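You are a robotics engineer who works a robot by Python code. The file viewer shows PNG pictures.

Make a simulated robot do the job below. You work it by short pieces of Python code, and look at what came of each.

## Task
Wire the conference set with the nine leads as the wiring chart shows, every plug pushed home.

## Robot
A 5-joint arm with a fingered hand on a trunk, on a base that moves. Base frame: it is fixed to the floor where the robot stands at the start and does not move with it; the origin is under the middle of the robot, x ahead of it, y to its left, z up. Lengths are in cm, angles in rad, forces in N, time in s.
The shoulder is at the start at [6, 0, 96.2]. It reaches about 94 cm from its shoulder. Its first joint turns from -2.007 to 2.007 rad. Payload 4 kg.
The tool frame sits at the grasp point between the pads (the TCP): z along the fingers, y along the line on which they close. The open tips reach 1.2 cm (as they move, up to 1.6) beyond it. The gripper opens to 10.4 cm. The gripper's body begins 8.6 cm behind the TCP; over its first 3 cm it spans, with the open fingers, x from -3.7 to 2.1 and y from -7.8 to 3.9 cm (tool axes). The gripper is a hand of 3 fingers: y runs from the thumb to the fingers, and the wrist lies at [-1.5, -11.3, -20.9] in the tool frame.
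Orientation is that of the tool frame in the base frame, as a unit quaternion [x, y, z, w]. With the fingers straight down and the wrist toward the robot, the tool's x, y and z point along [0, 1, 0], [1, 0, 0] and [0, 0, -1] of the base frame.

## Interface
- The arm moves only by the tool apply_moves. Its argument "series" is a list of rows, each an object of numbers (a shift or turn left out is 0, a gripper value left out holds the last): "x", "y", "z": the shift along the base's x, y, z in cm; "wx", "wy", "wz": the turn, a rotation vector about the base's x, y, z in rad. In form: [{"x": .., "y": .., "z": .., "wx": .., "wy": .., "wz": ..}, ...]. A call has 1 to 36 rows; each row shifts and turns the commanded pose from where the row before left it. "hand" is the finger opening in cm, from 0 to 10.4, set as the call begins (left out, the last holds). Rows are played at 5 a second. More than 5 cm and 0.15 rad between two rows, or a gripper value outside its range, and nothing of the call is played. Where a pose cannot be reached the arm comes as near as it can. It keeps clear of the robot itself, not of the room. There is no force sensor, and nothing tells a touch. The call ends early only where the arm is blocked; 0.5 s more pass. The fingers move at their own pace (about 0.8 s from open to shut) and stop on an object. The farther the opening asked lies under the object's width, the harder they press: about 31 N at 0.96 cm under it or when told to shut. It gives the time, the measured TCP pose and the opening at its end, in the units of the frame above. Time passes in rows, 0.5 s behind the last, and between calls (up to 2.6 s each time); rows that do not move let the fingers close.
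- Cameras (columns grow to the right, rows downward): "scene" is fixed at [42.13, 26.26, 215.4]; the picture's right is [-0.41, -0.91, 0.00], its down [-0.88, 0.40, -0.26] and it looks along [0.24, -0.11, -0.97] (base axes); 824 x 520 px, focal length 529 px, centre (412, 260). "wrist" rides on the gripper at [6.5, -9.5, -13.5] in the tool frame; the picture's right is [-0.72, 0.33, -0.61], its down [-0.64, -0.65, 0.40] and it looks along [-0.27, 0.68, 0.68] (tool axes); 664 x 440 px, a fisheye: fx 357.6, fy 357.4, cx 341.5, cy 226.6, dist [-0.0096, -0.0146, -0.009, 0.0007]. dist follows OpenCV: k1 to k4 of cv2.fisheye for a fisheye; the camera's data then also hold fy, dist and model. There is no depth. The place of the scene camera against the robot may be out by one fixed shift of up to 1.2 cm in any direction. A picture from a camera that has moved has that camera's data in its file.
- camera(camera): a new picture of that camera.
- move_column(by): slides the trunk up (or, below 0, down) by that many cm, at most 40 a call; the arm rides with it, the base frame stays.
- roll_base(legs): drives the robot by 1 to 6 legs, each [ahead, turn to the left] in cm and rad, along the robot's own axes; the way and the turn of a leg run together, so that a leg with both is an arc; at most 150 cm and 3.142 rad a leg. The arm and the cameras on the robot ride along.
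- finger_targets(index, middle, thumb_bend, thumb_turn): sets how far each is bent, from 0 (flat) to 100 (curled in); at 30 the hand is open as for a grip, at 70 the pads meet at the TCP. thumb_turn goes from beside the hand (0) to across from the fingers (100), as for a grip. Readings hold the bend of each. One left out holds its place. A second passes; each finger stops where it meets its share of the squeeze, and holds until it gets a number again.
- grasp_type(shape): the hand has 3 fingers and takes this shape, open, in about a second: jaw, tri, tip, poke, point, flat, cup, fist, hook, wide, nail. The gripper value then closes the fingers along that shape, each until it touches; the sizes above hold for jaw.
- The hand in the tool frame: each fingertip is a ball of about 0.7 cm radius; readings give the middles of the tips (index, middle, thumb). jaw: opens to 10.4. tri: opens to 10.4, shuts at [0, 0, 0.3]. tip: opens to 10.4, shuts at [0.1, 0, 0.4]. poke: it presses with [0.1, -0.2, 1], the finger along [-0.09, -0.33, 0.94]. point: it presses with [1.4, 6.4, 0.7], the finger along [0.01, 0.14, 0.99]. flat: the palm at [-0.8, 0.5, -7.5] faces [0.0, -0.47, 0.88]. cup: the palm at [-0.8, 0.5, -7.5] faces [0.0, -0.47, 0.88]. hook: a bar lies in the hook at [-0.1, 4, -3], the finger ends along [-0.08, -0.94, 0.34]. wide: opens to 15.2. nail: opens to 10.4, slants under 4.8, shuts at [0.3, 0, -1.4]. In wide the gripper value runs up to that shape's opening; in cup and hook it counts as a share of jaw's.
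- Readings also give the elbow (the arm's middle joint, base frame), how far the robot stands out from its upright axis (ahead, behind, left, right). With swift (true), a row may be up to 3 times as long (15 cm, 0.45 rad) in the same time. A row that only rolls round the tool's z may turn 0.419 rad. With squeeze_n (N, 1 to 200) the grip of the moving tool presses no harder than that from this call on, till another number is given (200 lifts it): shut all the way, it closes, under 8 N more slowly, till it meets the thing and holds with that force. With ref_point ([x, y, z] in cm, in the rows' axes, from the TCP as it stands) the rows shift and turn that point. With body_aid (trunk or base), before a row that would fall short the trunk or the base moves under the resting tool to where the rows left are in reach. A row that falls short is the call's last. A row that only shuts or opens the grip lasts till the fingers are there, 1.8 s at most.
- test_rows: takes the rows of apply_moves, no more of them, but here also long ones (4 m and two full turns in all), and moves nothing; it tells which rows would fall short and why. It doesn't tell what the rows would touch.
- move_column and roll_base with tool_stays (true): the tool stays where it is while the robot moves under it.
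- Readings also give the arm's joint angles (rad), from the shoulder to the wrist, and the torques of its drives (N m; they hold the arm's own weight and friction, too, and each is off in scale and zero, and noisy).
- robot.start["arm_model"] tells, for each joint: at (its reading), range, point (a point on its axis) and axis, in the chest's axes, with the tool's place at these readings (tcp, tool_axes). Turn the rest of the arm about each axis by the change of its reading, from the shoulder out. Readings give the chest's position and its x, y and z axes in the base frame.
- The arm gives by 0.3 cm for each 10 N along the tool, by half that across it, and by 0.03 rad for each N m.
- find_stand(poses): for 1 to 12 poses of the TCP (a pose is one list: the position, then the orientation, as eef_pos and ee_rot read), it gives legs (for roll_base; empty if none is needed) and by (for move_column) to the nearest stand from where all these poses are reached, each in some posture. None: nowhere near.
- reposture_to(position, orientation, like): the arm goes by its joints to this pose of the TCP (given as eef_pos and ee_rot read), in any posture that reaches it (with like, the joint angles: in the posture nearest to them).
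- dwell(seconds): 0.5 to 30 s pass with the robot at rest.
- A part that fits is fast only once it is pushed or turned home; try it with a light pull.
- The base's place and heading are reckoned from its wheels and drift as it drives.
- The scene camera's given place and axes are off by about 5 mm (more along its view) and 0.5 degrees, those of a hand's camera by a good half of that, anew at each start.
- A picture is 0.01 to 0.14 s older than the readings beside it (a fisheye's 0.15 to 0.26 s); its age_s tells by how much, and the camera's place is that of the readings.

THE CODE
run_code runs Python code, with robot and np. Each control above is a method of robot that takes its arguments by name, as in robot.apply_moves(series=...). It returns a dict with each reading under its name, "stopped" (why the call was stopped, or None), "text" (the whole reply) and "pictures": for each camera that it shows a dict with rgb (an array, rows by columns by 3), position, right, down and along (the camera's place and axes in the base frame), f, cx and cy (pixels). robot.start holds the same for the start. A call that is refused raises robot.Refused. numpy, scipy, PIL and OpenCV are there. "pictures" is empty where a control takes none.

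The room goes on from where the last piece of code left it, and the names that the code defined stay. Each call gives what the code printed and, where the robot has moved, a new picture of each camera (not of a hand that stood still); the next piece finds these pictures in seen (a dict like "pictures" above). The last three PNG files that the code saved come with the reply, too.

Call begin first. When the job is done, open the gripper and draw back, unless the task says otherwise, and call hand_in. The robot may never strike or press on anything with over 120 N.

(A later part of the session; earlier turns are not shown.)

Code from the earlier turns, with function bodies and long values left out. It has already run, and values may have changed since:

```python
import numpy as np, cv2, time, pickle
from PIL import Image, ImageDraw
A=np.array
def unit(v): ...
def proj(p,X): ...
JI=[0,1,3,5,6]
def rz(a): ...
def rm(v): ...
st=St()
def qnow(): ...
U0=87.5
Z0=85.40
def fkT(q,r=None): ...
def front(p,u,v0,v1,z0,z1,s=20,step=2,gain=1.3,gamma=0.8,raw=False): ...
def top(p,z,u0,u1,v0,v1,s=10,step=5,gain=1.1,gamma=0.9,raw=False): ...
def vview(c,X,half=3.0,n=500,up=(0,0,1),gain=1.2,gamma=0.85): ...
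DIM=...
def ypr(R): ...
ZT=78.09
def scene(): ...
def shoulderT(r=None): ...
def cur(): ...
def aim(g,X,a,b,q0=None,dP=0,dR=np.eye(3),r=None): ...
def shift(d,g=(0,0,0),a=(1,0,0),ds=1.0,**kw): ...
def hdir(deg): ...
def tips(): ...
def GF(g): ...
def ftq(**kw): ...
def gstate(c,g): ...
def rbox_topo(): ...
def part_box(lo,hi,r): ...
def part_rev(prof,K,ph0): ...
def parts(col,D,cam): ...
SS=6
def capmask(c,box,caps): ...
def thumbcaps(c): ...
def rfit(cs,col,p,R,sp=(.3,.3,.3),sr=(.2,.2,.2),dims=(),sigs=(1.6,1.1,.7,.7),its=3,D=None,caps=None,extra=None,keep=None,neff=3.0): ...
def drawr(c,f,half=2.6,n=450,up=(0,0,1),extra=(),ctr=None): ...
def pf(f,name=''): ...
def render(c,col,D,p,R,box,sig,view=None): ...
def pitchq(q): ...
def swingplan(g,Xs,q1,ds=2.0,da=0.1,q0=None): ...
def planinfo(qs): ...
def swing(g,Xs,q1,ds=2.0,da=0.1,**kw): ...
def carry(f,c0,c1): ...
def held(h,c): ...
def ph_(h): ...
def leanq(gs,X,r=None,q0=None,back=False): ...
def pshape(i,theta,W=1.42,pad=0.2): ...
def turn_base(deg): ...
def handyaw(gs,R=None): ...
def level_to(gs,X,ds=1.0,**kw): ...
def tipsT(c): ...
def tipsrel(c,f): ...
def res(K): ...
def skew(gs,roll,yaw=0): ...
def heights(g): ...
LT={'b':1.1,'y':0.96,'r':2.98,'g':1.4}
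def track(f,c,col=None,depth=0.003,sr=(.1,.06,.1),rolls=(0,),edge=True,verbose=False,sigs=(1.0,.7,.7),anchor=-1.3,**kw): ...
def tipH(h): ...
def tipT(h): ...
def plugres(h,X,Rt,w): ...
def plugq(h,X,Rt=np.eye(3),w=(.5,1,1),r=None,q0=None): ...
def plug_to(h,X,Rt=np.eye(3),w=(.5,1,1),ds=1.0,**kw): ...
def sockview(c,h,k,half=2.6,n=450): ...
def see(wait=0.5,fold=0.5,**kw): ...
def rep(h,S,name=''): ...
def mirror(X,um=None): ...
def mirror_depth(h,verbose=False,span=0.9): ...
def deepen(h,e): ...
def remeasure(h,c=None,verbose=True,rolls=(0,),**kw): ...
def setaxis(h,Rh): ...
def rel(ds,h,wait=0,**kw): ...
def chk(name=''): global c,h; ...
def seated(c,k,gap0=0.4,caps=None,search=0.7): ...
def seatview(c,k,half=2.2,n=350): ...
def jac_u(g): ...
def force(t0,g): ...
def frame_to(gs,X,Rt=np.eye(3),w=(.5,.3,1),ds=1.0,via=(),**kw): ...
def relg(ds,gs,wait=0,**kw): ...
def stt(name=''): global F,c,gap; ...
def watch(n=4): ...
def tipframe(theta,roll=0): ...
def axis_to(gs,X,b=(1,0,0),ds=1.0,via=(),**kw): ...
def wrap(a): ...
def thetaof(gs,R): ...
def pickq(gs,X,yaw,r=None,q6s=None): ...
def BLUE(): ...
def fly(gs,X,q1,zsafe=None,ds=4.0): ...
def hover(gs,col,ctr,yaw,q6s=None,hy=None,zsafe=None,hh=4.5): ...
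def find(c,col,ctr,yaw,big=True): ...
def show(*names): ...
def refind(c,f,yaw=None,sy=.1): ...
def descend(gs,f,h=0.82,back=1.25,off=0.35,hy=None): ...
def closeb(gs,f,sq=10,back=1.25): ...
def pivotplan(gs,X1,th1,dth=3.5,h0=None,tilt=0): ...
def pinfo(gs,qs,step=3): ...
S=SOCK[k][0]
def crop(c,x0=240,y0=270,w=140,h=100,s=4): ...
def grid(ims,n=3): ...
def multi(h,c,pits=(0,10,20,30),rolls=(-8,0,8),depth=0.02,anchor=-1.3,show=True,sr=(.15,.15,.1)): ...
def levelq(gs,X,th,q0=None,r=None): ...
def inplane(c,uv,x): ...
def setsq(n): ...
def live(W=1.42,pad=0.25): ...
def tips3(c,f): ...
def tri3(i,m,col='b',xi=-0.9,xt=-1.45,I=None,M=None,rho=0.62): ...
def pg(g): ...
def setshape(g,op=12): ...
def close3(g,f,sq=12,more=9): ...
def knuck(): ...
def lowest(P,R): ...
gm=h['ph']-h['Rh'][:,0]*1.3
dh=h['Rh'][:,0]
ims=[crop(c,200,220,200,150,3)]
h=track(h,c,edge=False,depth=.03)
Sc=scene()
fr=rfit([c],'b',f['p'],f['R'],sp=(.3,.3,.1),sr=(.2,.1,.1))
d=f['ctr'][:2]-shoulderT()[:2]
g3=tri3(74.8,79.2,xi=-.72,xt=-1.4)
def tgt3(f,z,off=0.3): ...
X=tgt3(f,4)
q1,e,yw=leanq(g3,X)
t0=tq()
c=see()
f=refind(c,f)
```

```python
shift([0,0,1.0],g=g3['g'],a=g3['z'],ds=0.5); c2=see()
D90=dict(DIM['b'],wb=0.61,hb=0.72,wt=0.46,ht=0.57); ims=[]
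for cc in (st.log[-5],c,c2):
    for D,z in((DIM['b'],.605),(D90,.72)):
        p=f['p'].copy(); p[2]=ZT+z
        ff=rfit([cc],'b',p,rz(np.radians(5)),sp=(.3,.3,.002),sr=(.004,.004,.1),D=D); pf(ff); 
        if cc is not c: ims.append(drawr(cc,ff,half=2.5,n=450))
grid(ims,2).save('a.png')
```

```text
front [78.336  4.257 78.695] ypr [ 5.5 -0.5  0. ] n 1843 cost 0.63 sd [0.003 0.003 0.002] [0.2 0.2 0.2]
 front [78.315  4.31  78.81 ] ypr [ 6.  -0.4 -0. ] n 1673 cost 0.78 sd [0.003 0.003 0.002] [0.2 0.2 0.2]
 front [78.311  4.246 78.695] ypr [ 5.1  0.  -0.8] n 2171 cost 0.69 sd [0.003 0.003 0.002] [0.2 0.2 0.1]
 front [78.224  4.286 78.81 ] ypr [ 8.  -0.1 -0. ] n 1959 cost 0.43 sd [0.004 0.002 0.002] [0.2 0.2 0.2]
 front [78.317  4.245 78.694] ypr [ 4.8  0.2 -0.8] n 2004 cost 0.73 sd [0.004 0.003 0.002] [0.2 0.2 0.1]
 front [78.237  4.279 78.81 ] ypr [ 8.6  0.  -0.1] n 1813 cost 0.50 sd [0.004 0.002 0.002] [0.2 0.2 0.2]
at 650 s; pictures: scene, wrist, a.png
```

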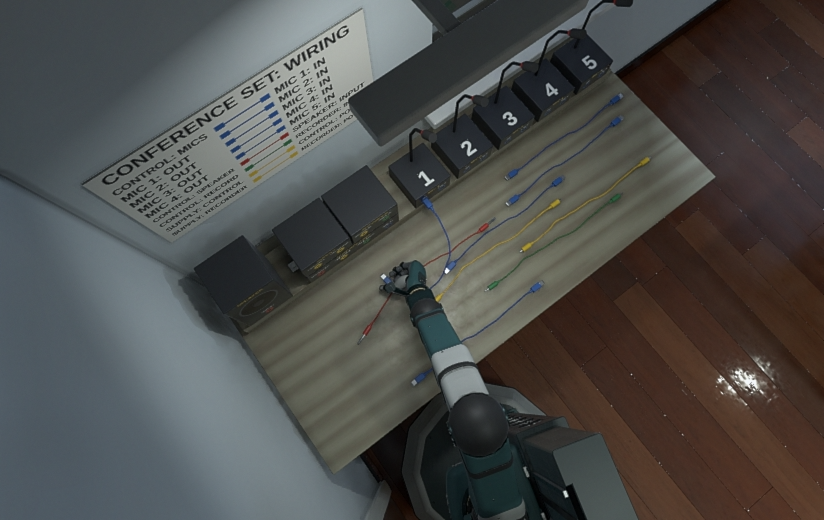

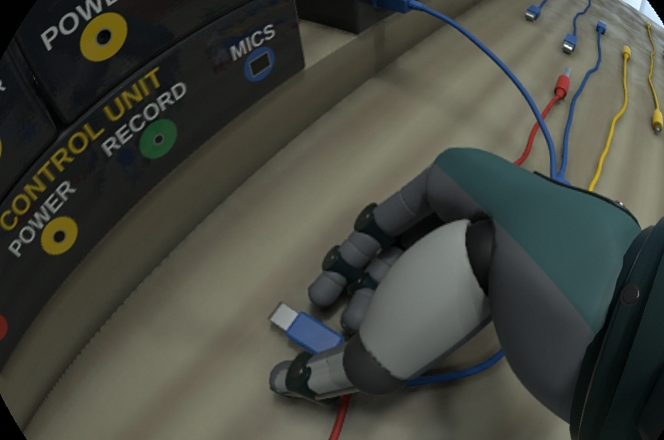

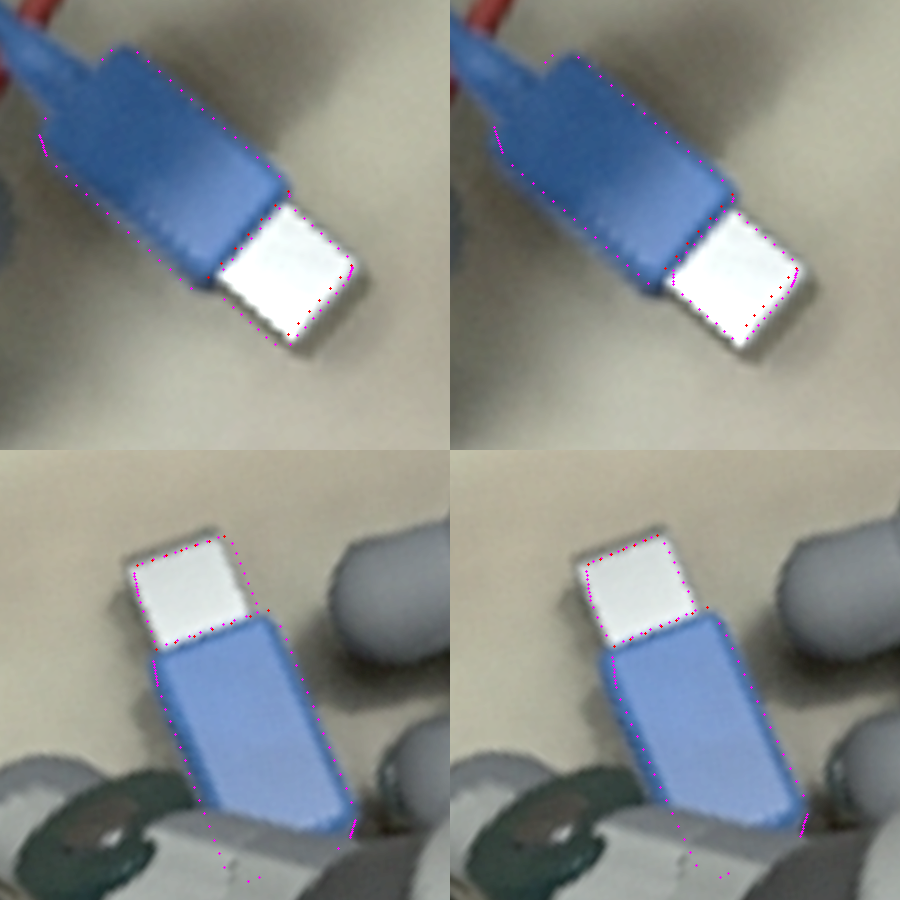

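```python
src='''
def _nose_topo():
    F=[];lab=[]
    for j in range(2):
        for i in range(8):
            F.append(A([j*8+i,j*8+(i+1)%8,(j+1)*8+(i+1)%8,(j+1)*8+i])); lab.append(i if j==0 else 8+{0:0,1:0,2:0,3:1,4:2,5:2,6:2,7:3}[i])
    F.append(16+np.arange(8)); lab.append(12)
    return F,A(lab),A([i%2==1 for i in range(8)]+[False]*4+[True])
NT=_nose_topo()
def part_nose(D):
    e=D['rt']*.6; F,lab,flat=NT
    def ring(x,w,h): return [[x,a,b] for a,b in((w,h-e),(w-e,h),(-w+e,h),(-w,h-e),(-w,-h+e),(-w+e,-h),(w-e,-h),(w,-h+e))]
    V=A(ring(-.05,D['wt'],D['ht'])+ring(D['L1'],D['wt'],D['ht'])+ring(D['Lt'],D['wt']-D['cy'],D['ht']-D['cz']))
    Fa=A(F[:16]); N=np.cross(V[Fa[:,1]]-V[Fa[:,0]],V[Fa[:,3]]-V[Fa[:,0]]); N=np.r_[N/np.linalg.norm(N,axis=1)[:,None],[[1.,0,0]]]
    return V,F,N,lab,flat
_parts0=globals().get('_parts0',parts)
def parts(col,D,cam):
    if col=='b' and 'L1' in D: return [part_box([-D['Lb'],-D['wb'],-D['hb']],[0,D['wb'],D['hb']],D['rr']),part_nose(D)]
    return _parts0(col,D,cam)
def render(c,col,D,p,R,box,sig,view=None):
    x0,y0,w,h=box; cam=R.T@(c['position']-p); L=np.zeros((h*SS,w*SS),np.uint8); view=cam if view is None else view; PP=parts(col,D,view)
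    offs=[1,1+len(PP[0][4])]; nl=offs[1]+len(PP[1][4]); wv=unit(view)
    for k in((0,1) if cam[0]>0 else (1,0)):
        V,F,N,lab,flat=PP[k]; uv=np.round(((proj(c,p+V@R.T)-A([x0,y0])+.5)*SS-.5)*16).astype(np.int32)
        vis=((cam-V[[f[0] for f in F]])*N).sum(1)>0; nv=N@wv; fl=flat[lab]; l2=lab.copy()
        if col=='b':
            good=fl&(nv>0.13); ax=N[good]
            ok=(np.abs(N-(np.maximum(N@ax.T,0))@ax).max(1)<0.05)
            if k==1 and 'L1' in D:
                for j in (9,11,13,15): good[j]=ok[j]=nv[j]>0.2
                ok[[8,10,12,14]]=False
            gi=np.where(good)[0]
            for j in np.where(vis&~ok)[0]: l2[j]=lab[gi[np.argmax(N[gi]@N[j]+0.3*nv[gi])]]
        else:
            good=nv>0.4*np.hypot(wv[1],wv[2]); good[-2:]=nv[-2:]>0.15; gi=np.where(good&(fl|(np.arange(len(F))>=len(F)-2)))[0]
            for j in np.where(vis&~good)[0]: l2[j]=lab[gi[np.argmax(N[gi]@N[j])]]
        for j in sorted(np.where(vis)[0],key=lambda j:fl[j]):
            if col=='b' and k==1 and N[j][0]<-.1: continue
            cv2.fillConvexPoly(L,uv[F[j]],int(offs[k]+l2[j]),8,4)
    pix=(np.arange(h*SS)[:,None]//SS)*w+np.arange(w*SS)[None,:]//SS
    C=np.bincount((pix*nl+L).ravel(),minlength=h*w*nl).reshape(h,w,nl).astype(np.float32)/SS**2
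    return cv2.GaussianBlur(C,(0,0),sig),np.r_[False,PP[0][4],PP[1][4]]
def drawm(c,f,half=2.4,n=450,up=(1,0,0),ctr=None,extra=()):
    """outline of the rendered model over a zoomed view"""
    col,D,p,R=f['col'],f['D'],f['p'],f['R']; X=p+R[:,0]*(D['Lt']-2.2)/2 if ctr is None else ctr
    I,pr=vview(c,X,half,n,up,1.4,.75); d=ImageDraw.Draw(I); cam=R.T@(c['position']-p)
    for V,F,N,lab,flat in parts(col,D,cam):
        vis=((cam-V[[f_[0] for f_ in F]])*N).sum(1)>0; U=pr(p+V@R.T); E={}
        for j in np.where(vis)[0]:
            for a,b in zip(F[j],np.roll(F[j],-1)): E.setdefault((min(a,b),max(a,b)),[]).append(j)
        for (a,b),js in E.items():
            if len(js)==1 or (col=='b' and (flat[lab[js[0]]] or flat[lab[js[1]]]) and max(abs(N[js[0]][2]),abs(N[js[1]][2]))>.99):
                m=max(1,int(np.linalg.norm(U[a]-U[b])/9))
                for t in (np.arange(m)+.5)/m:
                    q=U[a]+(U[b]-U[a])*t; d.ellipse([q[0]-.8,q[1]-.8,q[0]+.8,q[1]+.8],fill=(255,0,255) if len(js)==1 else (255,60,0))
    for Y in extra:
        a=pr(A(Y,float)); d.line([a[0]-5,a[1],a[0]+5,a[1]],fill=(255,255,0)); d.line([a[0],a[1]-5,a[0],a[1]+5],fill=(255,255,0))
    return I
'''
open('lib38.py','w').write(src); exec(src)
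print(len(st.log),[(i,st.log[i]['r']['time_s']) for i in range(len(st.log)-8,len(st.log))])
Dn=dict(Lb=2.55,wb=.69,hb=.6,Lt=1.2,L1=1.02,wt=.54,ht=.45,cy=.05,cz=.15,rr=.13,rt=.06)
dims=('Lb','wb','hb','Lt','L1','wt','ht','cz','cy','rr')
sets={'A':([st.log[i] for i in (185,187,188)],A([61.28,10.57,ZT+.6]),118.6),'B':([st.log[i] for i in (-5,-4,-3,-2)],A([78.3,4.26,ZT+.62]),6)}
ims=[]; res={}
for n,(cs,p,yw) in sets.items():
    ff=rfit(cs,'b',p,rz(np.radians(yw)),sp=(.3,.3,.1),sr=(.05,.05,.1),D=Dn,dims=dims,sigs=(1.1,.7,.7,.7)); pf(ff,n); print({k:round(float(v),3) for k,v in ff['D'].items()},np.round(ff['sd'][6:],3)); res[n]=ff
    ims+=[drawm(cs[0],ff),drawm(cs[-1],ff)]
grid(ims,2).save('a.png')
```

```text
229 [(221, 635.5), (222, 637.5), (223, 639.8), (224, 641.8), (225, 646.3), (226, 647.5), (227, 649.0), (228, 650.4)]
A front [61.272 10.59  78.78 ] ypr [117.6  -1.7   0.7] n 7291 cost 0.34 sd [0.005 0.005 0.01 ] [0.2 0.4 0.1]
{'Lb': 2.481, 'wb': 0.714, 'hb': 0.64, 'Lt': 1.25, 'L1': 1.027, 'wt': 0.561, 'ht': 0.355, 'cy': 0.024, 'cz': 0.193, 'rr': 0.13, 'rt': 0.06} [0.014 0.003 0.007 0.007 0.004 0.002 0.008 0.011 0.012 0.004]
B front [78.34   4.267 78.538] ypr [ 6.4 -3.1 -4. ] n 7157 cost 0.52 sd [0.005 0.002 0.011] [0.3 0.4 0.1]
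{'Lb': 2.581, 'wb': 0.662, 'hb': 0.522, 'Lt': 1.291, 'L1': 1.025, 'wt': 0.518, 'ht': 0.506, 'cy': -0.035, 'cz': 0.218, 'rr': 0.049, 'rt': 0.06} [0.012 0.003 0.016 0.006 0.005 0.002 0.013 0.006 0.005 0.009]
at 650 s; pictures: a.png
```

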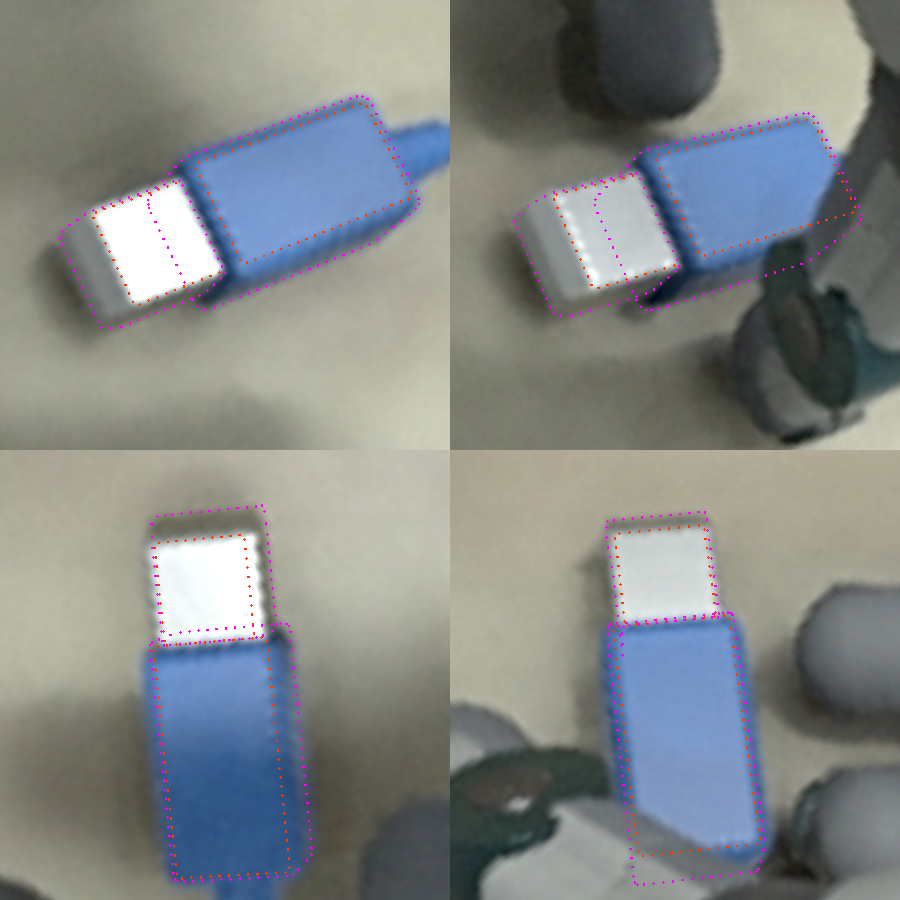

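```python
def rect(c,p,yaw,z,x0=-3.2,x1=1.8,hw=1.4,s=90):
    xs=np.arange(x1,x0,-1/s); ys=np.arange(hw,-hw,-1/s); X=np.r_[p[:2],z]+xs[:,None,None]*hdir(yaw)+ys[None,:,None]*hdir(yaw+90)
    uv=proj(c,X).astype(np.float32); I=Image.fromarray(cv2.remap(c['rgb'],uv[...,0],uv[...,1],cv2.INTER_CUBIC)); I=Image.fromarray(np.clip(255*(A(I)/255.*1.2)**.8,0,255).astype(np.uint8)); d=ImageDraw.Draw(I)
    for y in (-.72,.72):
        for t in range(0,I.size[1],14): d.point([(hw-y)*s,t],fill=(255,0,0)); d.point([(hw-y)*s,t+1],fill=(255,0,0))
    return I
ims=[rect(st.log[i],res['A']['p'],118,ZT+1.2) for i in (185,188)]+[rect(st.log[i],res['B']['p'],6,ZT+1.2) for i in (224,225,226,228)]
grid(ims,6).save('a.png')
ims=[front(st.log[i],U0,S[1]-1.3,S[1]+1.3,Z0-1.3,Z0+1.3,s=150,step=1) for i in (226,227,228)]; grid(ims,3).save('b.png')
```

```text
at 650 s; pictures: a.png, b.png
```

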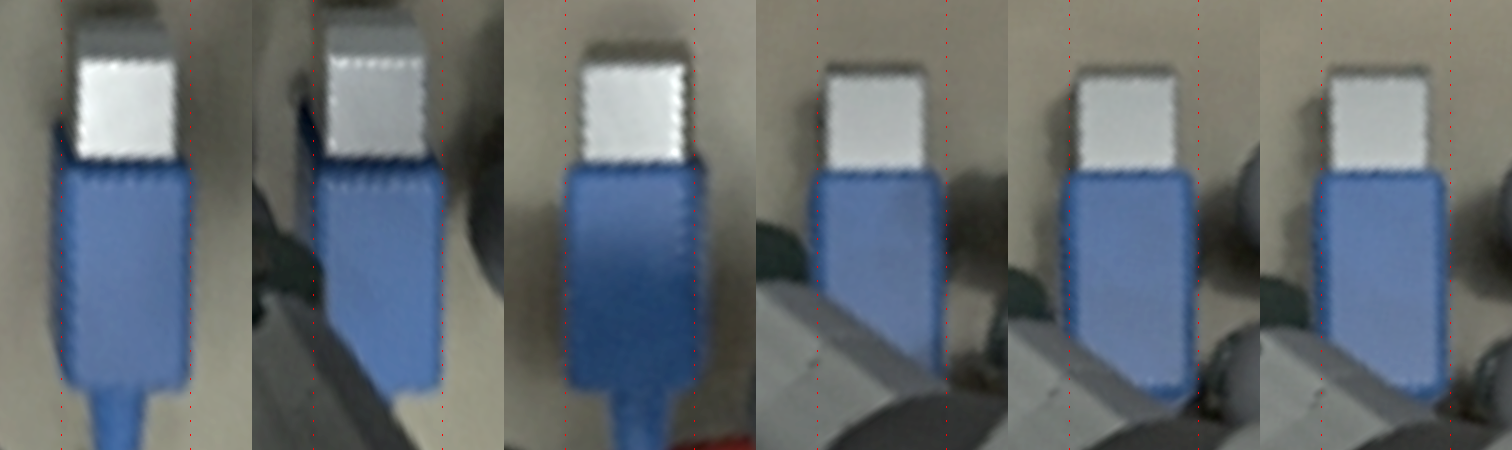

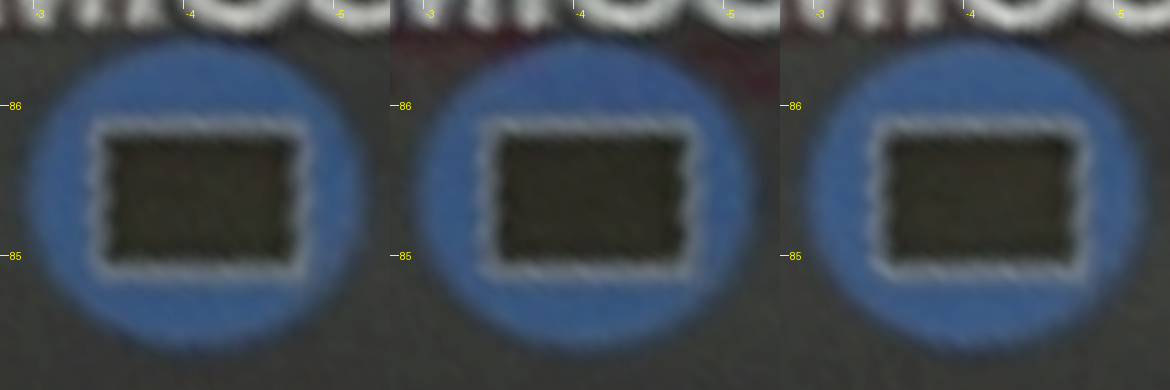

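```python
src='''
def render(c,col,D,p,R,box,sig,view=None):
    x0,y0,w,h=box; cam=R.T@(c['position']-p); L=np.zeros((h*SS,w*SS),np.uint8); view=cam if view is None else view; PP=parts(col,D,view)
    offs=[1,1+len(PP[0][4])]; nl=offs[1]+len(PP[1][4]); wv=unit(view)
    for k in((0,1) if cam[0]>0 else (1,0)):
        V,F,N,lab,flat=PP[k]; uv=np.round(((proj(c,p+V@R.T)-A([x0,y0])+.5)*SS-.5)*16).astype(np.int32)
        vis=((cam-V[[f[0] for f in F]])*N).sum(1)>0; nv=N@wv; fl=flat[lab]; l2=lab.copy()
        if col=='b':
            if k==0: good=A([len(f)>3 for f in F])&(nv>np.where(fl,.1,.2))
            else:
                good=nv>.1; good[[0,2,4,6,8,10,12,14]]=False
            gi=np.where(good)[0]
            for j in np.where(vis&~good)[0]: l2[j]=lab[gi[np.argmax(N[gi]@N[j]+(0.3*nv[gi] if k else -.2*fl[gi]))]]
        else:
            good=nv>0.4*np.hypot(wv[1],wv[2]); good[-2:]=nv[-2:]>0.15; gi=np.where(good&(fl|(np.arange(len(F))>=len(F)-2)|(k==1)))[0]
            for j in np.where(vis&~good)[0]: l2[j]=lab[gi[np.argmax(N[gi]@N[j])]]
        for j in sorted(np.where(vis)[0],key=lambda j:fl[j]):
            if col=='b' and k==1 and N[j][0]<-.1: continue
            cv2.fillConvexPoly(L,uv[F[j]],int(offs[k]+l2[j]),8,4)
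    pix=(np.arange(h*SS)[:,None]//SS)*w+np.arange(w*SS)[None,:]//SS
    C=np.bincount((pix*nl+L).ravel(),minlength=h*w*nl).reshape(h,w,nl).astype(np.float32)/SS**2
    return cv2.GaussianBlur(C,(0,0),sig),np.r_[False,PP[0][4],PP[1][4]],offs[1]
HUE={'b':unit([.27,.50,1.]),'r':unit([1,.2,.17]),'y':unit([1,.8,.12]),'g':unit([.27,1,.45])}
def rfit(cs,col,p,R,sp=(.3,.3,.3),sr=(.2,.2,.2),dims=(),sigs=(1.6,1.1,.7,.7),its=3,D=None,caps=None,extra=None,keep=None,neff=3.0,hp=2.0):
    D=dict(D or DIM[col]); p0=A(p,float); R0=R; x=np.r_[np.zeros(6),[D[k] for k in dims]]; x0=x.copy()
    sr=A(sr,float); act=[0,1,2,3,4,5] if col=='b' else [0,1,2,4,5]; act+=list(range(6,len(x)))
    pri=np.r_[sp,sr,[0.1]*len(dims)]; stp=np.r_[[.02]*3,.03,.02,.02,[.015]*len(dims)]
    b=HUE[col]; e1=unit(np.ones(3)-b*b.sum()); Bc=np.stack([b,e1,np.cross(b,e1)],1).astype(np.float32)
    def un(x): return p0+x[:3],R0@rm(x[3:6]),{**D,**dict(zip(dims,x[6:]))}
    for sig in sigs:
        p,R,Dx=un(x); VW=[]
        for c in cs:
            uv=proj(c,p+A([[a,b,e] for a in(-Dx['Lb'],Dx['Lt']) for b in(-.7,.7) for e in(-.6,.6)])@R.T)
            lo=np.maximum(np.floor(uv.min(0)-8),0).astype(int); hi=np.minimum(np.ceil(uv.max(0)+8),c['rgb'].shape[1::-1]).astype(int); box=(*lo,*(hi-lo))
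            I=c['rgb'][lo[1]:hi[1],lo[0]:hi[0]].astype(np.float32)@Bc
            bad=capmask(c,box,(thumbcaps(c) if caps is None else caps)+[(p-R[:,0]*(Dx['Lb']+.25),p-R[:,0]*(Dx['Lb']+1.5),.36)])
            if keep is not None: bad|=~keep(c,box)
            sil=render(c,col,Dx,p,R,box,.3)[0][...,0]<.5
            dist=cv2.distanceTransform((~sil).astype(np.uint8),cv2.DIST_L2,5); gap=1.2+sig*1.5
            out=(dist>gap).astype(np.float32); B=cv2.GaussianBlur(I*out[...,None],(0,0),1.5,None,1.5)+1e-3*cv2.GaussianBlur(I*out[...,None],(0,0),5)
            B=B/(cv2.GaussianBlur(out,(0,0),1.5)+1e-3*cv2.GaussianBlur(out,(0,0),5)+1e-12)[...,None]
            if sig>.75: I=cv2.GaussianBlur(I,(0,0),np.sqrt(sig*sig-.49))
            m=(dist<=gap+.5)&~bad; yy,xx=np.where(m); e=np.stack([xx,yy],1)-(uv.mean(0)-lo)
            ax=unit(proj(c,p+R[:,0])-proj(c,p)); VW.append(dict(c=c,box=box,m=m,I=I[m],B=B[m],s=e@ax/20,t=e@A([ax[1],-ax[0]])/20,w=np.ones(m.sum()),full=I))
        for it in range(its):
            Hs=np.diag(1/pri[act]**2); gs=((x0-x)/pri**2)[act]; cost=0; npx=0
            for v in VW:
                if len(v['s'])<30: continue
                vw=un(x)[1].T@(v['c']['position']-un(x)[0])
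                def des(x):
                    p,R,Dx=un(x); C,flat,nb=render(v['c'],col,Dx,p,R,v['box'],sig,vw); return C[v['m']],flat,nb
                C,flat,nb=des(x); use=C.sum(0)>.3; use[0]=False; fl=use&flat; body=(np.arange(len(use))<nb)[use]
                def mk(C): return np.c_[C[:,use],C[:,fl]*v['s'][:,None],(C[:,fl]*v['t'][:,None]) if col=='b' else np.zeros((len(C),0))]
                def tgt(C): return v['I']-(1-C[:,use].sum(1))[:,None]*v['B']
                M=mk(C); Y=tgt(C); nu=use.sum(); rid=np.r_[np.full(nu,.05),np.full(M.shape[1]-nu,.3)][:,None]*np.ones(3)
                c0=np.zeros((M.shape[1],3)); c0[:nu]=(C[:,use].T@v['I'])/C[:,use].sum(0)[:,None]
                ib=np.where(body)[0]; rid[ib,1:]=hp; c0[ib,1:]=0
                for _ in range(3):
                    w=v['w']; MM=M.T@(M*w[:,None]); Ns=[np.linalg.inv(MM+np.diag(rid[:,j])) for j in range(3)]; rhs=M.T@(Y*w[:,None])+rid*c0
                    K=np.stack([Ns[j]@rhs[:,j] for j in range(3)],1); E=Y-M@K; e2=(E**2).mean(1); v['w']=1/(1+e2/7.0**2)
                w=v['w']; J=[]; J0=[]
                for j in act:
                    dx=np.zeros(len(x)); dx[j]=stp[j]; Ca,Cb=des(x+dx)[0],des(x-dx)[0]
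                    G=((mk(Ca)@K-tgt(Ca))-(mk(Cb)@K-tgt(Cb)))/(2*stp[j]); r_=M.T@(G*w[:,None]); J0.append(G); J.append(G-M@np.stack([Ns[i]@r_[:,i] for i in range(3)],1))
                J=A(J); J0=A(J0); k=1/(5.0*neff)**2; H=np.einsum('ipc,jpc,p->ij',J,J0,w)
                Hs=Hs+k*(H+H.T)/2; gs=gs+k*np.einsum('ipc,pc,p->i',J0,E,w)
                cost+=np.log1p(e2/49).sum(); npx+=len(w); v['E']=E; v['K']=K
            if extra:
                e0=A(extra(*un(x)[:2])); Je=A([(A(extra(*un(x+np.eye(len(x))[j]*1e-4)[:2]))-e0)/1e-4 for j in act]); Hs=Hs+Je@Je.T; gs=gs-Je@e0
            d=np.linalg.solve(Hs,gs); d/=max(1,np.abs(d/stp[act]).max()/12); x[act]+=d
    p,R,Dx=un(x); sd=np.zeros(len(x)); sd[act]=np.sqrt(np.diag(np.linalg.inv(Hs)))
    return dict(p=p,R=R,D=Dx,col=col,sd=sd,n=npx,inl=npx,med=cost/max(npx,1),VW=VW)
'''
open('lib39.py','w').write(src); exec(src)
cc=st.log[228]; uv=np.round(proj(cc,res['B']['p']+A([[-1,.68,.45],[-1,-.66,.5],[-1,0,.6]])@res['B']['R'].T)).astype(int); print([cc['rgb'][b,a] for a,b in uv])
Dn=dict(Lb=2.5,wb=.71,hb=.6,Lt=1.25,L1=1.03,wt=.56,ht=.37,cy=.02,cz=.19,rr=.14,rt=.04)
dims=('Lb','wb','hb','Lt','L1','wt','ht','cz','rr'); ims=[]
sets['B']=([st.log[i] for i in (224,225,226,227,228)],A([78.3,4.26,ZT+.62]),6)
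for n,(cs,p,yw) in sets.items():
    ff=rfit(cs,'b',p,rz(np.radians(yw)),sp=(.3,.3,.1),sr=(.05,.05,.1),D=Dn,dims=dims,sigs=(1.1,.7,.7,.7)); pf(ff,n); print({k:round(float(v),3) for k,v in ff['D'].items()},np.round(ff['sd'][6:],3)); res[n]=ff
    ims+=[drawm(cs[0],ff),drawm(cs[-1],ff)]
grid(ims,4).save('a.png')
```

```text
[array([28, 51, 84], dtype=uint8), array([35, 56, 91], dtype=uint8), array([ 65,  87, 124], dtype=uint8)]
A front [61.267 10.601 78.793] ypr [117.3  -1.6   1.2] n 7244 cost 0.29 sd [0.005 0.004 0.009] [0.2 0.3 0.1]
{'Lb': 2.487, 'wb': 0.717, 'hb': 0.611, 'Lt': 1.247, 'L1': 1.025, 'wt': 0.549, 'ht': 0.357, 'cy': 0.02, 'cz': 0.198, 'rr': 0.139, 'rt': 0.04} [0.012 0.003 0.006 0.006 0.004 0.001 0.007 0.01  0.003]
B front [78.353  4.316 78.517] ypr [6.8 0.9 1.5] n 9934 cost 0.24 sd [0.003 0.002 0.008] [0.2 0.4 0.1]
{'Lb': 2.617, 'wb': 0.749, 'hb': 0.622, 'Lt': 1.204, 'L1': 1.048, 'wt': 0.566, 'ht': 0.432, 'cy': 0.02, 'cz': -0.008, 'rr': 0.148, 'rt': 0.04} [0.014 0.002 0.009 0.006 0.004 0.001 0.009 0.003 0.003]
at 650 s; pictures: a.png
```

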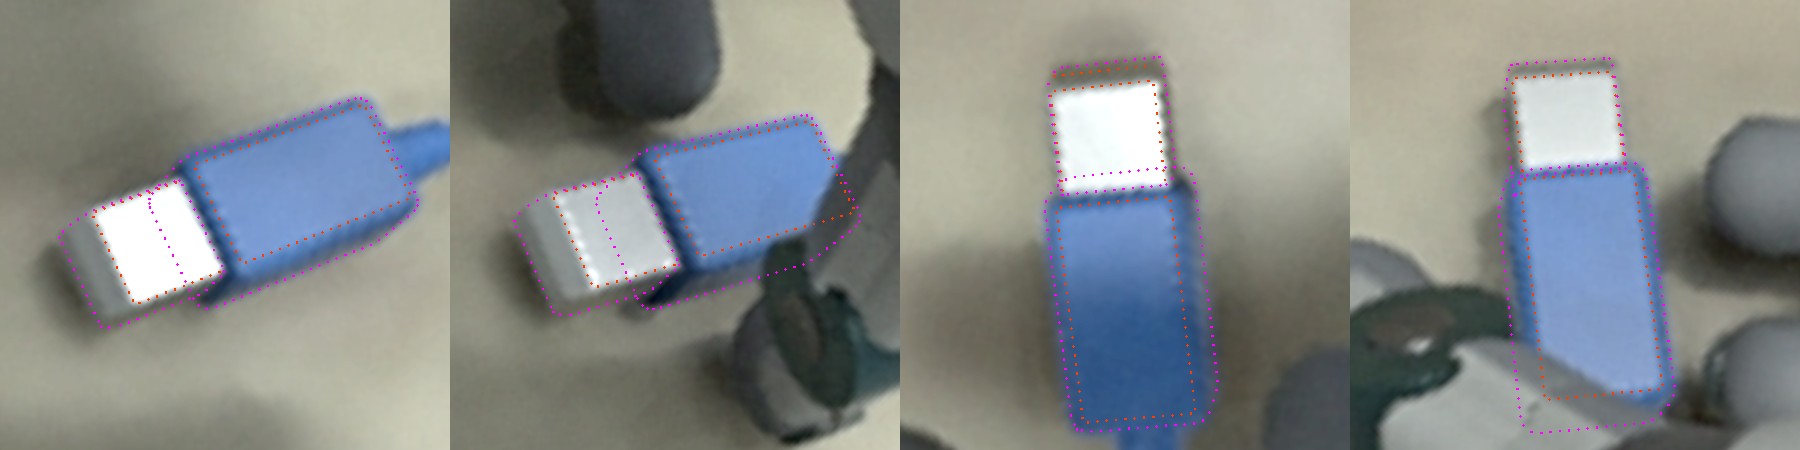

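```python
DIM['b']=dict(Lb=2.53,wb=.725,hb=.61,Lt=1.24,L1=1.03,wt=.555,ht=.37,cy=.02,cz=.19,rr=.14,rt=.04); LT['b']=1.24
for n,(cs,p,yw) in sets.items():
    for cc in cs:
        p0=res[n]['p'].copy(); p0[2]=ZT+.61
        a=rfit([cc],'b',p0,rz(np.radians(yw)),sp=(.3,.3,.002),sr=(.15,.15,.1),sigs=(1.1,.7,.7)); b=rfit([cc],'b',a['p'],a['R'],sp=(.5,.5,.5),sr=(.15,.15,.1),sigs=(.7,.7))
        print(n,'zfix',np.round(a['p'],2),np.round(ypr(a['R']),1),'%.2f'%a['med'],'| free',np.round(b['p'],2),np.round(ypr(b['R']),1),'%.2f'%b['med'],len(cc['rings']),np.round(cc.get('dx',np.zeros(6))[:3],2))
```

```text
A zfix [61.3  10.58 78.7 ] [117.4  -0.9   1.3] 0.25 | free [61.37 10.51 78.54] [117.2  -2.2   2.1] 0.23 5 [-0.   -0.04  0.02]
A zfix [61.31 10.55 78.7 ] [117.2  -1.5   1. ] 0.32 | free [61.31 10.55 78.7 ] [117.2  -1.5   1. ] 0.32 4 [ 0.02 -0.08  0.08]
A zfix [61.32 10.55 78.7 ] [116.8  -3.2   1.3] 0.28 | free [61.32 10.55 78.7 ] [116.8  -3.2   1.4] 0.28 4 [-0.02 -0.05 -0.01]
B zfix [78.35  4.27 78.7 ] [ 6.1 -2.1  1.1] 0.46 | free [78.36  4.27 78.76] [ 6.  -2.1  1.5] 0.46 4 [ 0.03 -0.   -0.07]
B zfix [78.33  4.34 78.7 ] [7.4 5.5 3.6] 0.25 | free [78.37  4.34 78.6 ] [7.7 6.6 4.2] 0.25 5 [-0.07  0.07  0.01]
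B zfix [78.32  4.35 78.7 ] [7.2 4.7 4.4] 0.21 | free [78.36  4.34 78.61] [7.5 5.4 4.8] 0.21 4 [-0.05 -0.08 -0.  ]
B zfix [78.31  4.34 78.7 ] [7.3 3.8 2.9] 0.19 | free [78.37  4.33 78.57] [7.5 4.5 3.3] 0.19 4 [0.14 0.08 0.01]
B zfix [78.32  4.33 78.7 ] [7.3 4.7 2.9] 0.21 | free [78.38  4.33 78.56] [7.6 5.3 3.7] 0.21 4 [-0.1   0.    0.05]
at 650 s; pictures: none, as the robot has not moved
```

```python
cs=[st.log[i] for i in (225,226,227,228)]
ff=rfit(cs,'b',A([78.33,4.33,ZT+.61]),rz(np.radians(7)),sp=(.3,.3,.0005),sr=(.0005,.0005,.1),dims=('Lb','wb','L1','wt','Lt','rr','hb'),sigs=(.7,.7,.7)); pf(ff); print({k:round(float(v),3) for k,v in ff['D'].items()})
DL=ff['D']
for cc in cs+[st.log[224]]:
    a=rfit([cc],'b',ff['p'],ff['R'],sp=(.3,.3,.002),sr=(.15,.15,.1),sigs=(.7,.7,.7),D=DL); b=rfit([cc],'b',a['p'],a['R'],sp=(.5,.5,.5),sr=(.15,.15,.1),sigs=(.7,.7),D=DL)
    print('zfix',np.round(a['p'],2),np.round(ypr(a['R']),1),'%.2f'%a['med'],'| free',np.round(b['p'],2),np.round(ypr(b['R']),1),'%.2f'%b['med'])
Sc=scene(); top(Sc,ZT+.5,60,92,-25,25,s=18).save('top.png')
```

```text
front [78.278  4.322 78.7  ] ypr [ 6.7 -0.   0. ] n 7852 cost 0.18 sd [0.005 0.001 0.   ] [0.  0.  0.1]
{'Lb': 2.605, 'wb': 0.739, 'hb': 0.642, 'Lt': 1.306, 'L1': 1.078, 'wt': 0.535, 'ht': 0.37, 'cy': 0.02, 'cz': 0.19, 'rr': 0.151, 'rt': 0.04}
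zfix [78.28  4.32 78.7 ] [6.8 0.4 0.5] 0.21 | free [78.28  4.32 78.71] [6.7 0.3 0.5] 0.21
zfix [78.28  4.33 78.7 ] [6.6 0.4 1.5] 0.18 | free [78.25  4.34 78.78] [ 6.5 -0.1  1.7] 0.18
zfix [78.27  4.33 78.7 ] [ 6.7 -0.5  0.3] 0.17 | free [78.29  4.32 78.66] [ 6.8 -0.1  0.3] 0.16
zfix [78.28  4.32 78.7 ] [6.7 0.3 0.4] 0.17 | free [78.3   4.32 78.66] [6.7 0.3 0.5] 0.18
zfix [78.36  4.27 78.7 ] [5.1 4.  0.4] 0.53 | free [78.38  4.28 78.69] [5.  5.1 1.3] 0.52
at 650 s; pictures: top.png
```

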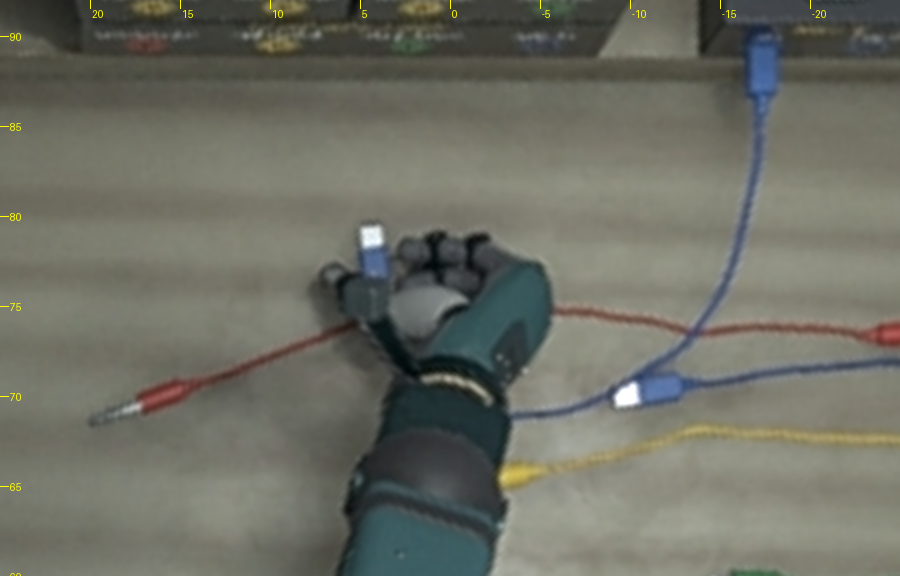

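```python
DIM['b']=dict(DL); LT['b']=1.27
c=st.log[-1]; f=refind(c,f); pf(f)
X=f['p']-f['R'][:,0]*1.45-f['R'][:,1]*0.25; X[2]=ZT+2.0
q1,e=levelq(g3,X,27,q0=qnow()); swing(g3['g'],[X],q1); c=see(); t0=tq(); print(tips3(c,f))
shift([0,0,ZT+0.85-tipsT(c)[0,2]],g=g3['g'],a=g3['y'],ds=0.4); c=see(); f=refind(c,f); print(tips3(c,f),force(t0,g3['g']),lowest(c['P'],c['R']))
grid([crop(c),drawm(c,f)],2).save('a.png')
```

```text
front [78.279  4.322 78.695] ypr [6.7 0.1 0.1] n 2110 cost 0.18 sd [0.002 0.002 0.002] [0.2 0.2 0.1]
[[-0.53, -1.61, 1.29], [-2.72, -1.6, 1.78], [-2.08, 2.62, 2.06]]
[[-0.51, -1.64, 0.37], [-2.52, -1.75, 0.87], [-2.1, 2.58, 1.11]] [-2.607 -1.536 -2.958] 0.26721257638264717
at 653 s; pictures: scene, wrist, a.png
```

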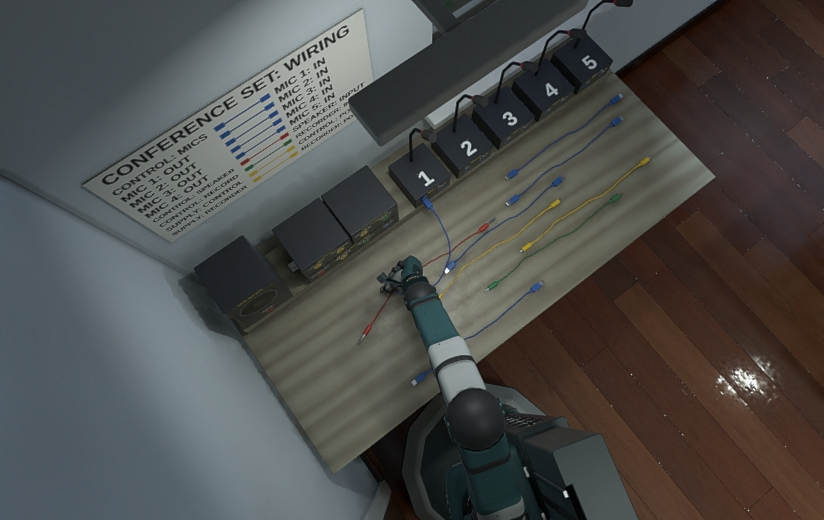

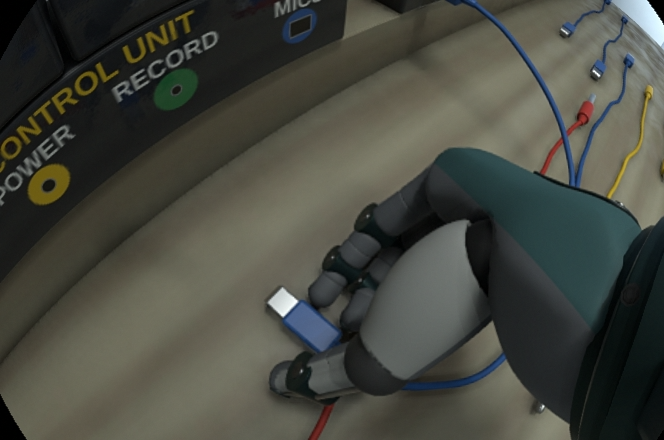

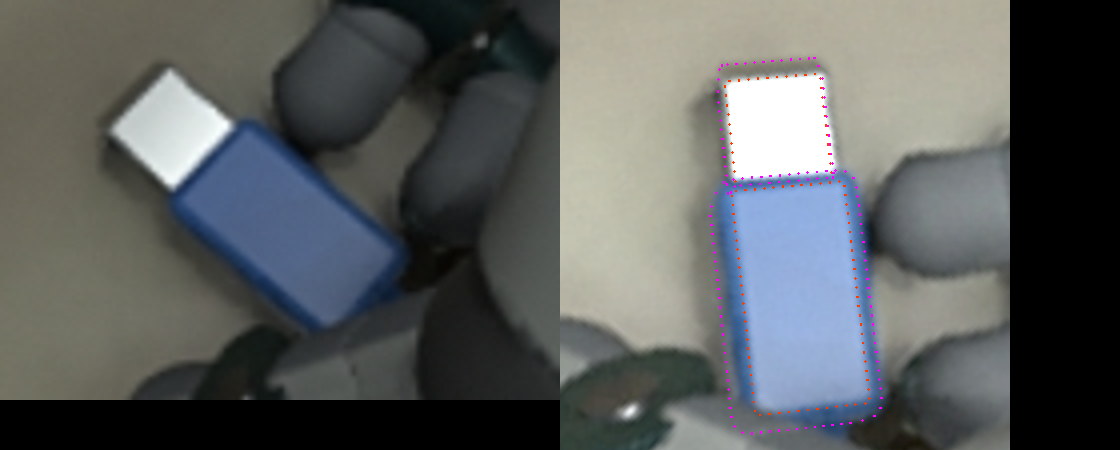

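```python
shift([0,0,1.8],g=g3['g'],a=g3['y'],ds=0.6); T=tips(); gmid=(T[0]+T[1])/2; dl=unit(T[0]-T[1])
X=f['p']-f['R'][:,0]*1.3; X[2]=ZT+2.5
q1,e=aim(gmid,X,dl,hdir(f['yaw']),qnow()); P1,R1=fkT(q1); print(e,q1[JI],P1+T@R1.T-[0,0,ZT])
swing(gmid,[X],q1); c=see(); f=refind(c,f); print(tips3(c,f))
d=f['p']-f['R'][:,0]*1.3-tipsT(c)[:2].mean(0); d[2]=-0.25; shift(d,g=gmid,a=dl,ds=.3); c=see(); t0=tq()
for j in range(6):
    shift([0,0,-0.13],g=gmid,a=dl); c=see(); F=force(t0,gmid); print(tips3(c,f),np.round(F,1))
    if F[2]<-1.8: break
ims=[crop(c)]
shift([3.0,0.3,0],g=gmid,a=dl,ds=.4); c=see(); print(np.round(force(t0,gmid),1)); ims.append(crop(c))
shift([0,0,1.0],g=gmid,a=dl,ds=.4); shift([0,-1.6,0],g=gmid,a=dl,ds=.8); c=see(); ims.append(crop(c)); grid(ims,3).save('a.png')
```

```text
0.00012010367000048205 [ 1.552  0.512  2.014 -0.141  1.124] [[78.001  4.287  2.5  ]
 [75.989  4.064  2.5  ]
 [75.912  8.344  2.698]]
[[-0.33, -0.06, 1.82], [-2.36, -0.08, 1.83], [-2.02, 4.18, 2.03]]
[[-0.14, 0.14, 1.55], [-2.46, -0.02, 1.57], [-1.96, 4.25, 1.83]] [ 0.7  0.1 -2.7]
[-1.3  0.2  2.2]
at 663 s; pictures: scene, wrist, a.png
```

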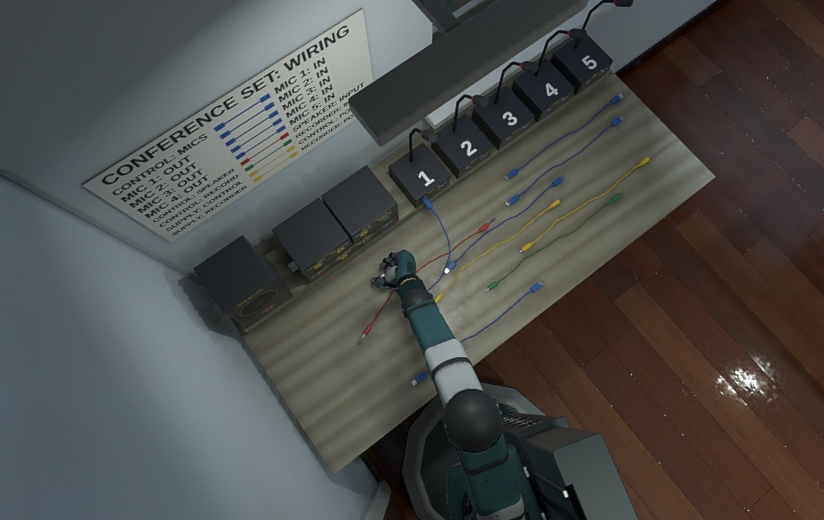

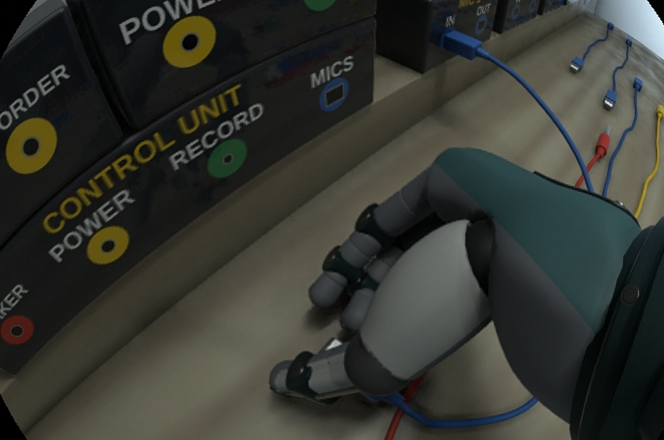

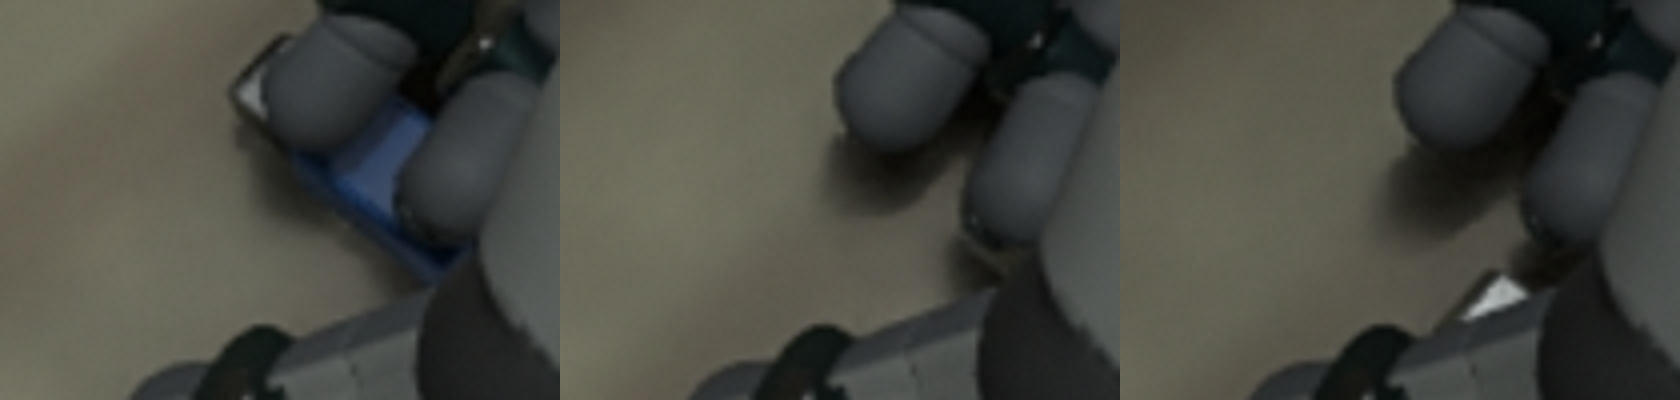

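```python
shift([2.0,0,0],g=gmid,a=dl,ds=.8); q1,e,yw=leanq(g3,cur()[0]+cur()[1]@g3['g']); P,R=cur(); X=P+R@g3['g']; X[2]=ZT+2.2; swing(g3['g'],[X],leanq(g3,X)[0])
shift([0,0,-0.6],g=g3['g'],a=g3['z'],ds=.3); c=see(); t0=tq()
for j in range(9):
    shift([0,0,-0.13],g=g3['g'],a=g3['z']); c=see(); F=force(t0,g3['g']); print(np.round(tipsT(c)[:,2]-ZT,2),np.round(F,1),st.r['fingertips'][:2],round(lowest(c['P'],c['R']),2))
    if F[2]<-5: break
shift([0,0,2.0],g=g3['g'],a=g3['z'],ds=.8)
```

```text
[1.32 1.45 1.95] [-0.1  0.  -0.1] [[0.5, -0.25, -0.21], [-1.05, -0.86, -1.47]] 0.59
[1.3  1.54 1.93] [-0.8 -0.7 -0.9] [[0.5, -0.25, -0.21], [-0.85, -0.93, -1.42]] 0.6
[1.19 1.42 1.82] [-1.9  0.9 -2. ] [[0.5, -0.25, -0.21], [-0.88, -1.07, -1.37]] 0.49
[1.17 1.32 1.8 ] [-0.   0.9 -0.9] [[0.5, -0.25, -0.21], [-1.14, -1.42, -1.35]] 0.39
[1.29 1.3  1.9 ] [ 2.2 -0.9 -8.1] [[0.5, -0.25, -0.21], [-1.07, -0.69, -1.38]] 0.51
at 672 s; pictures: scene, wrist
```

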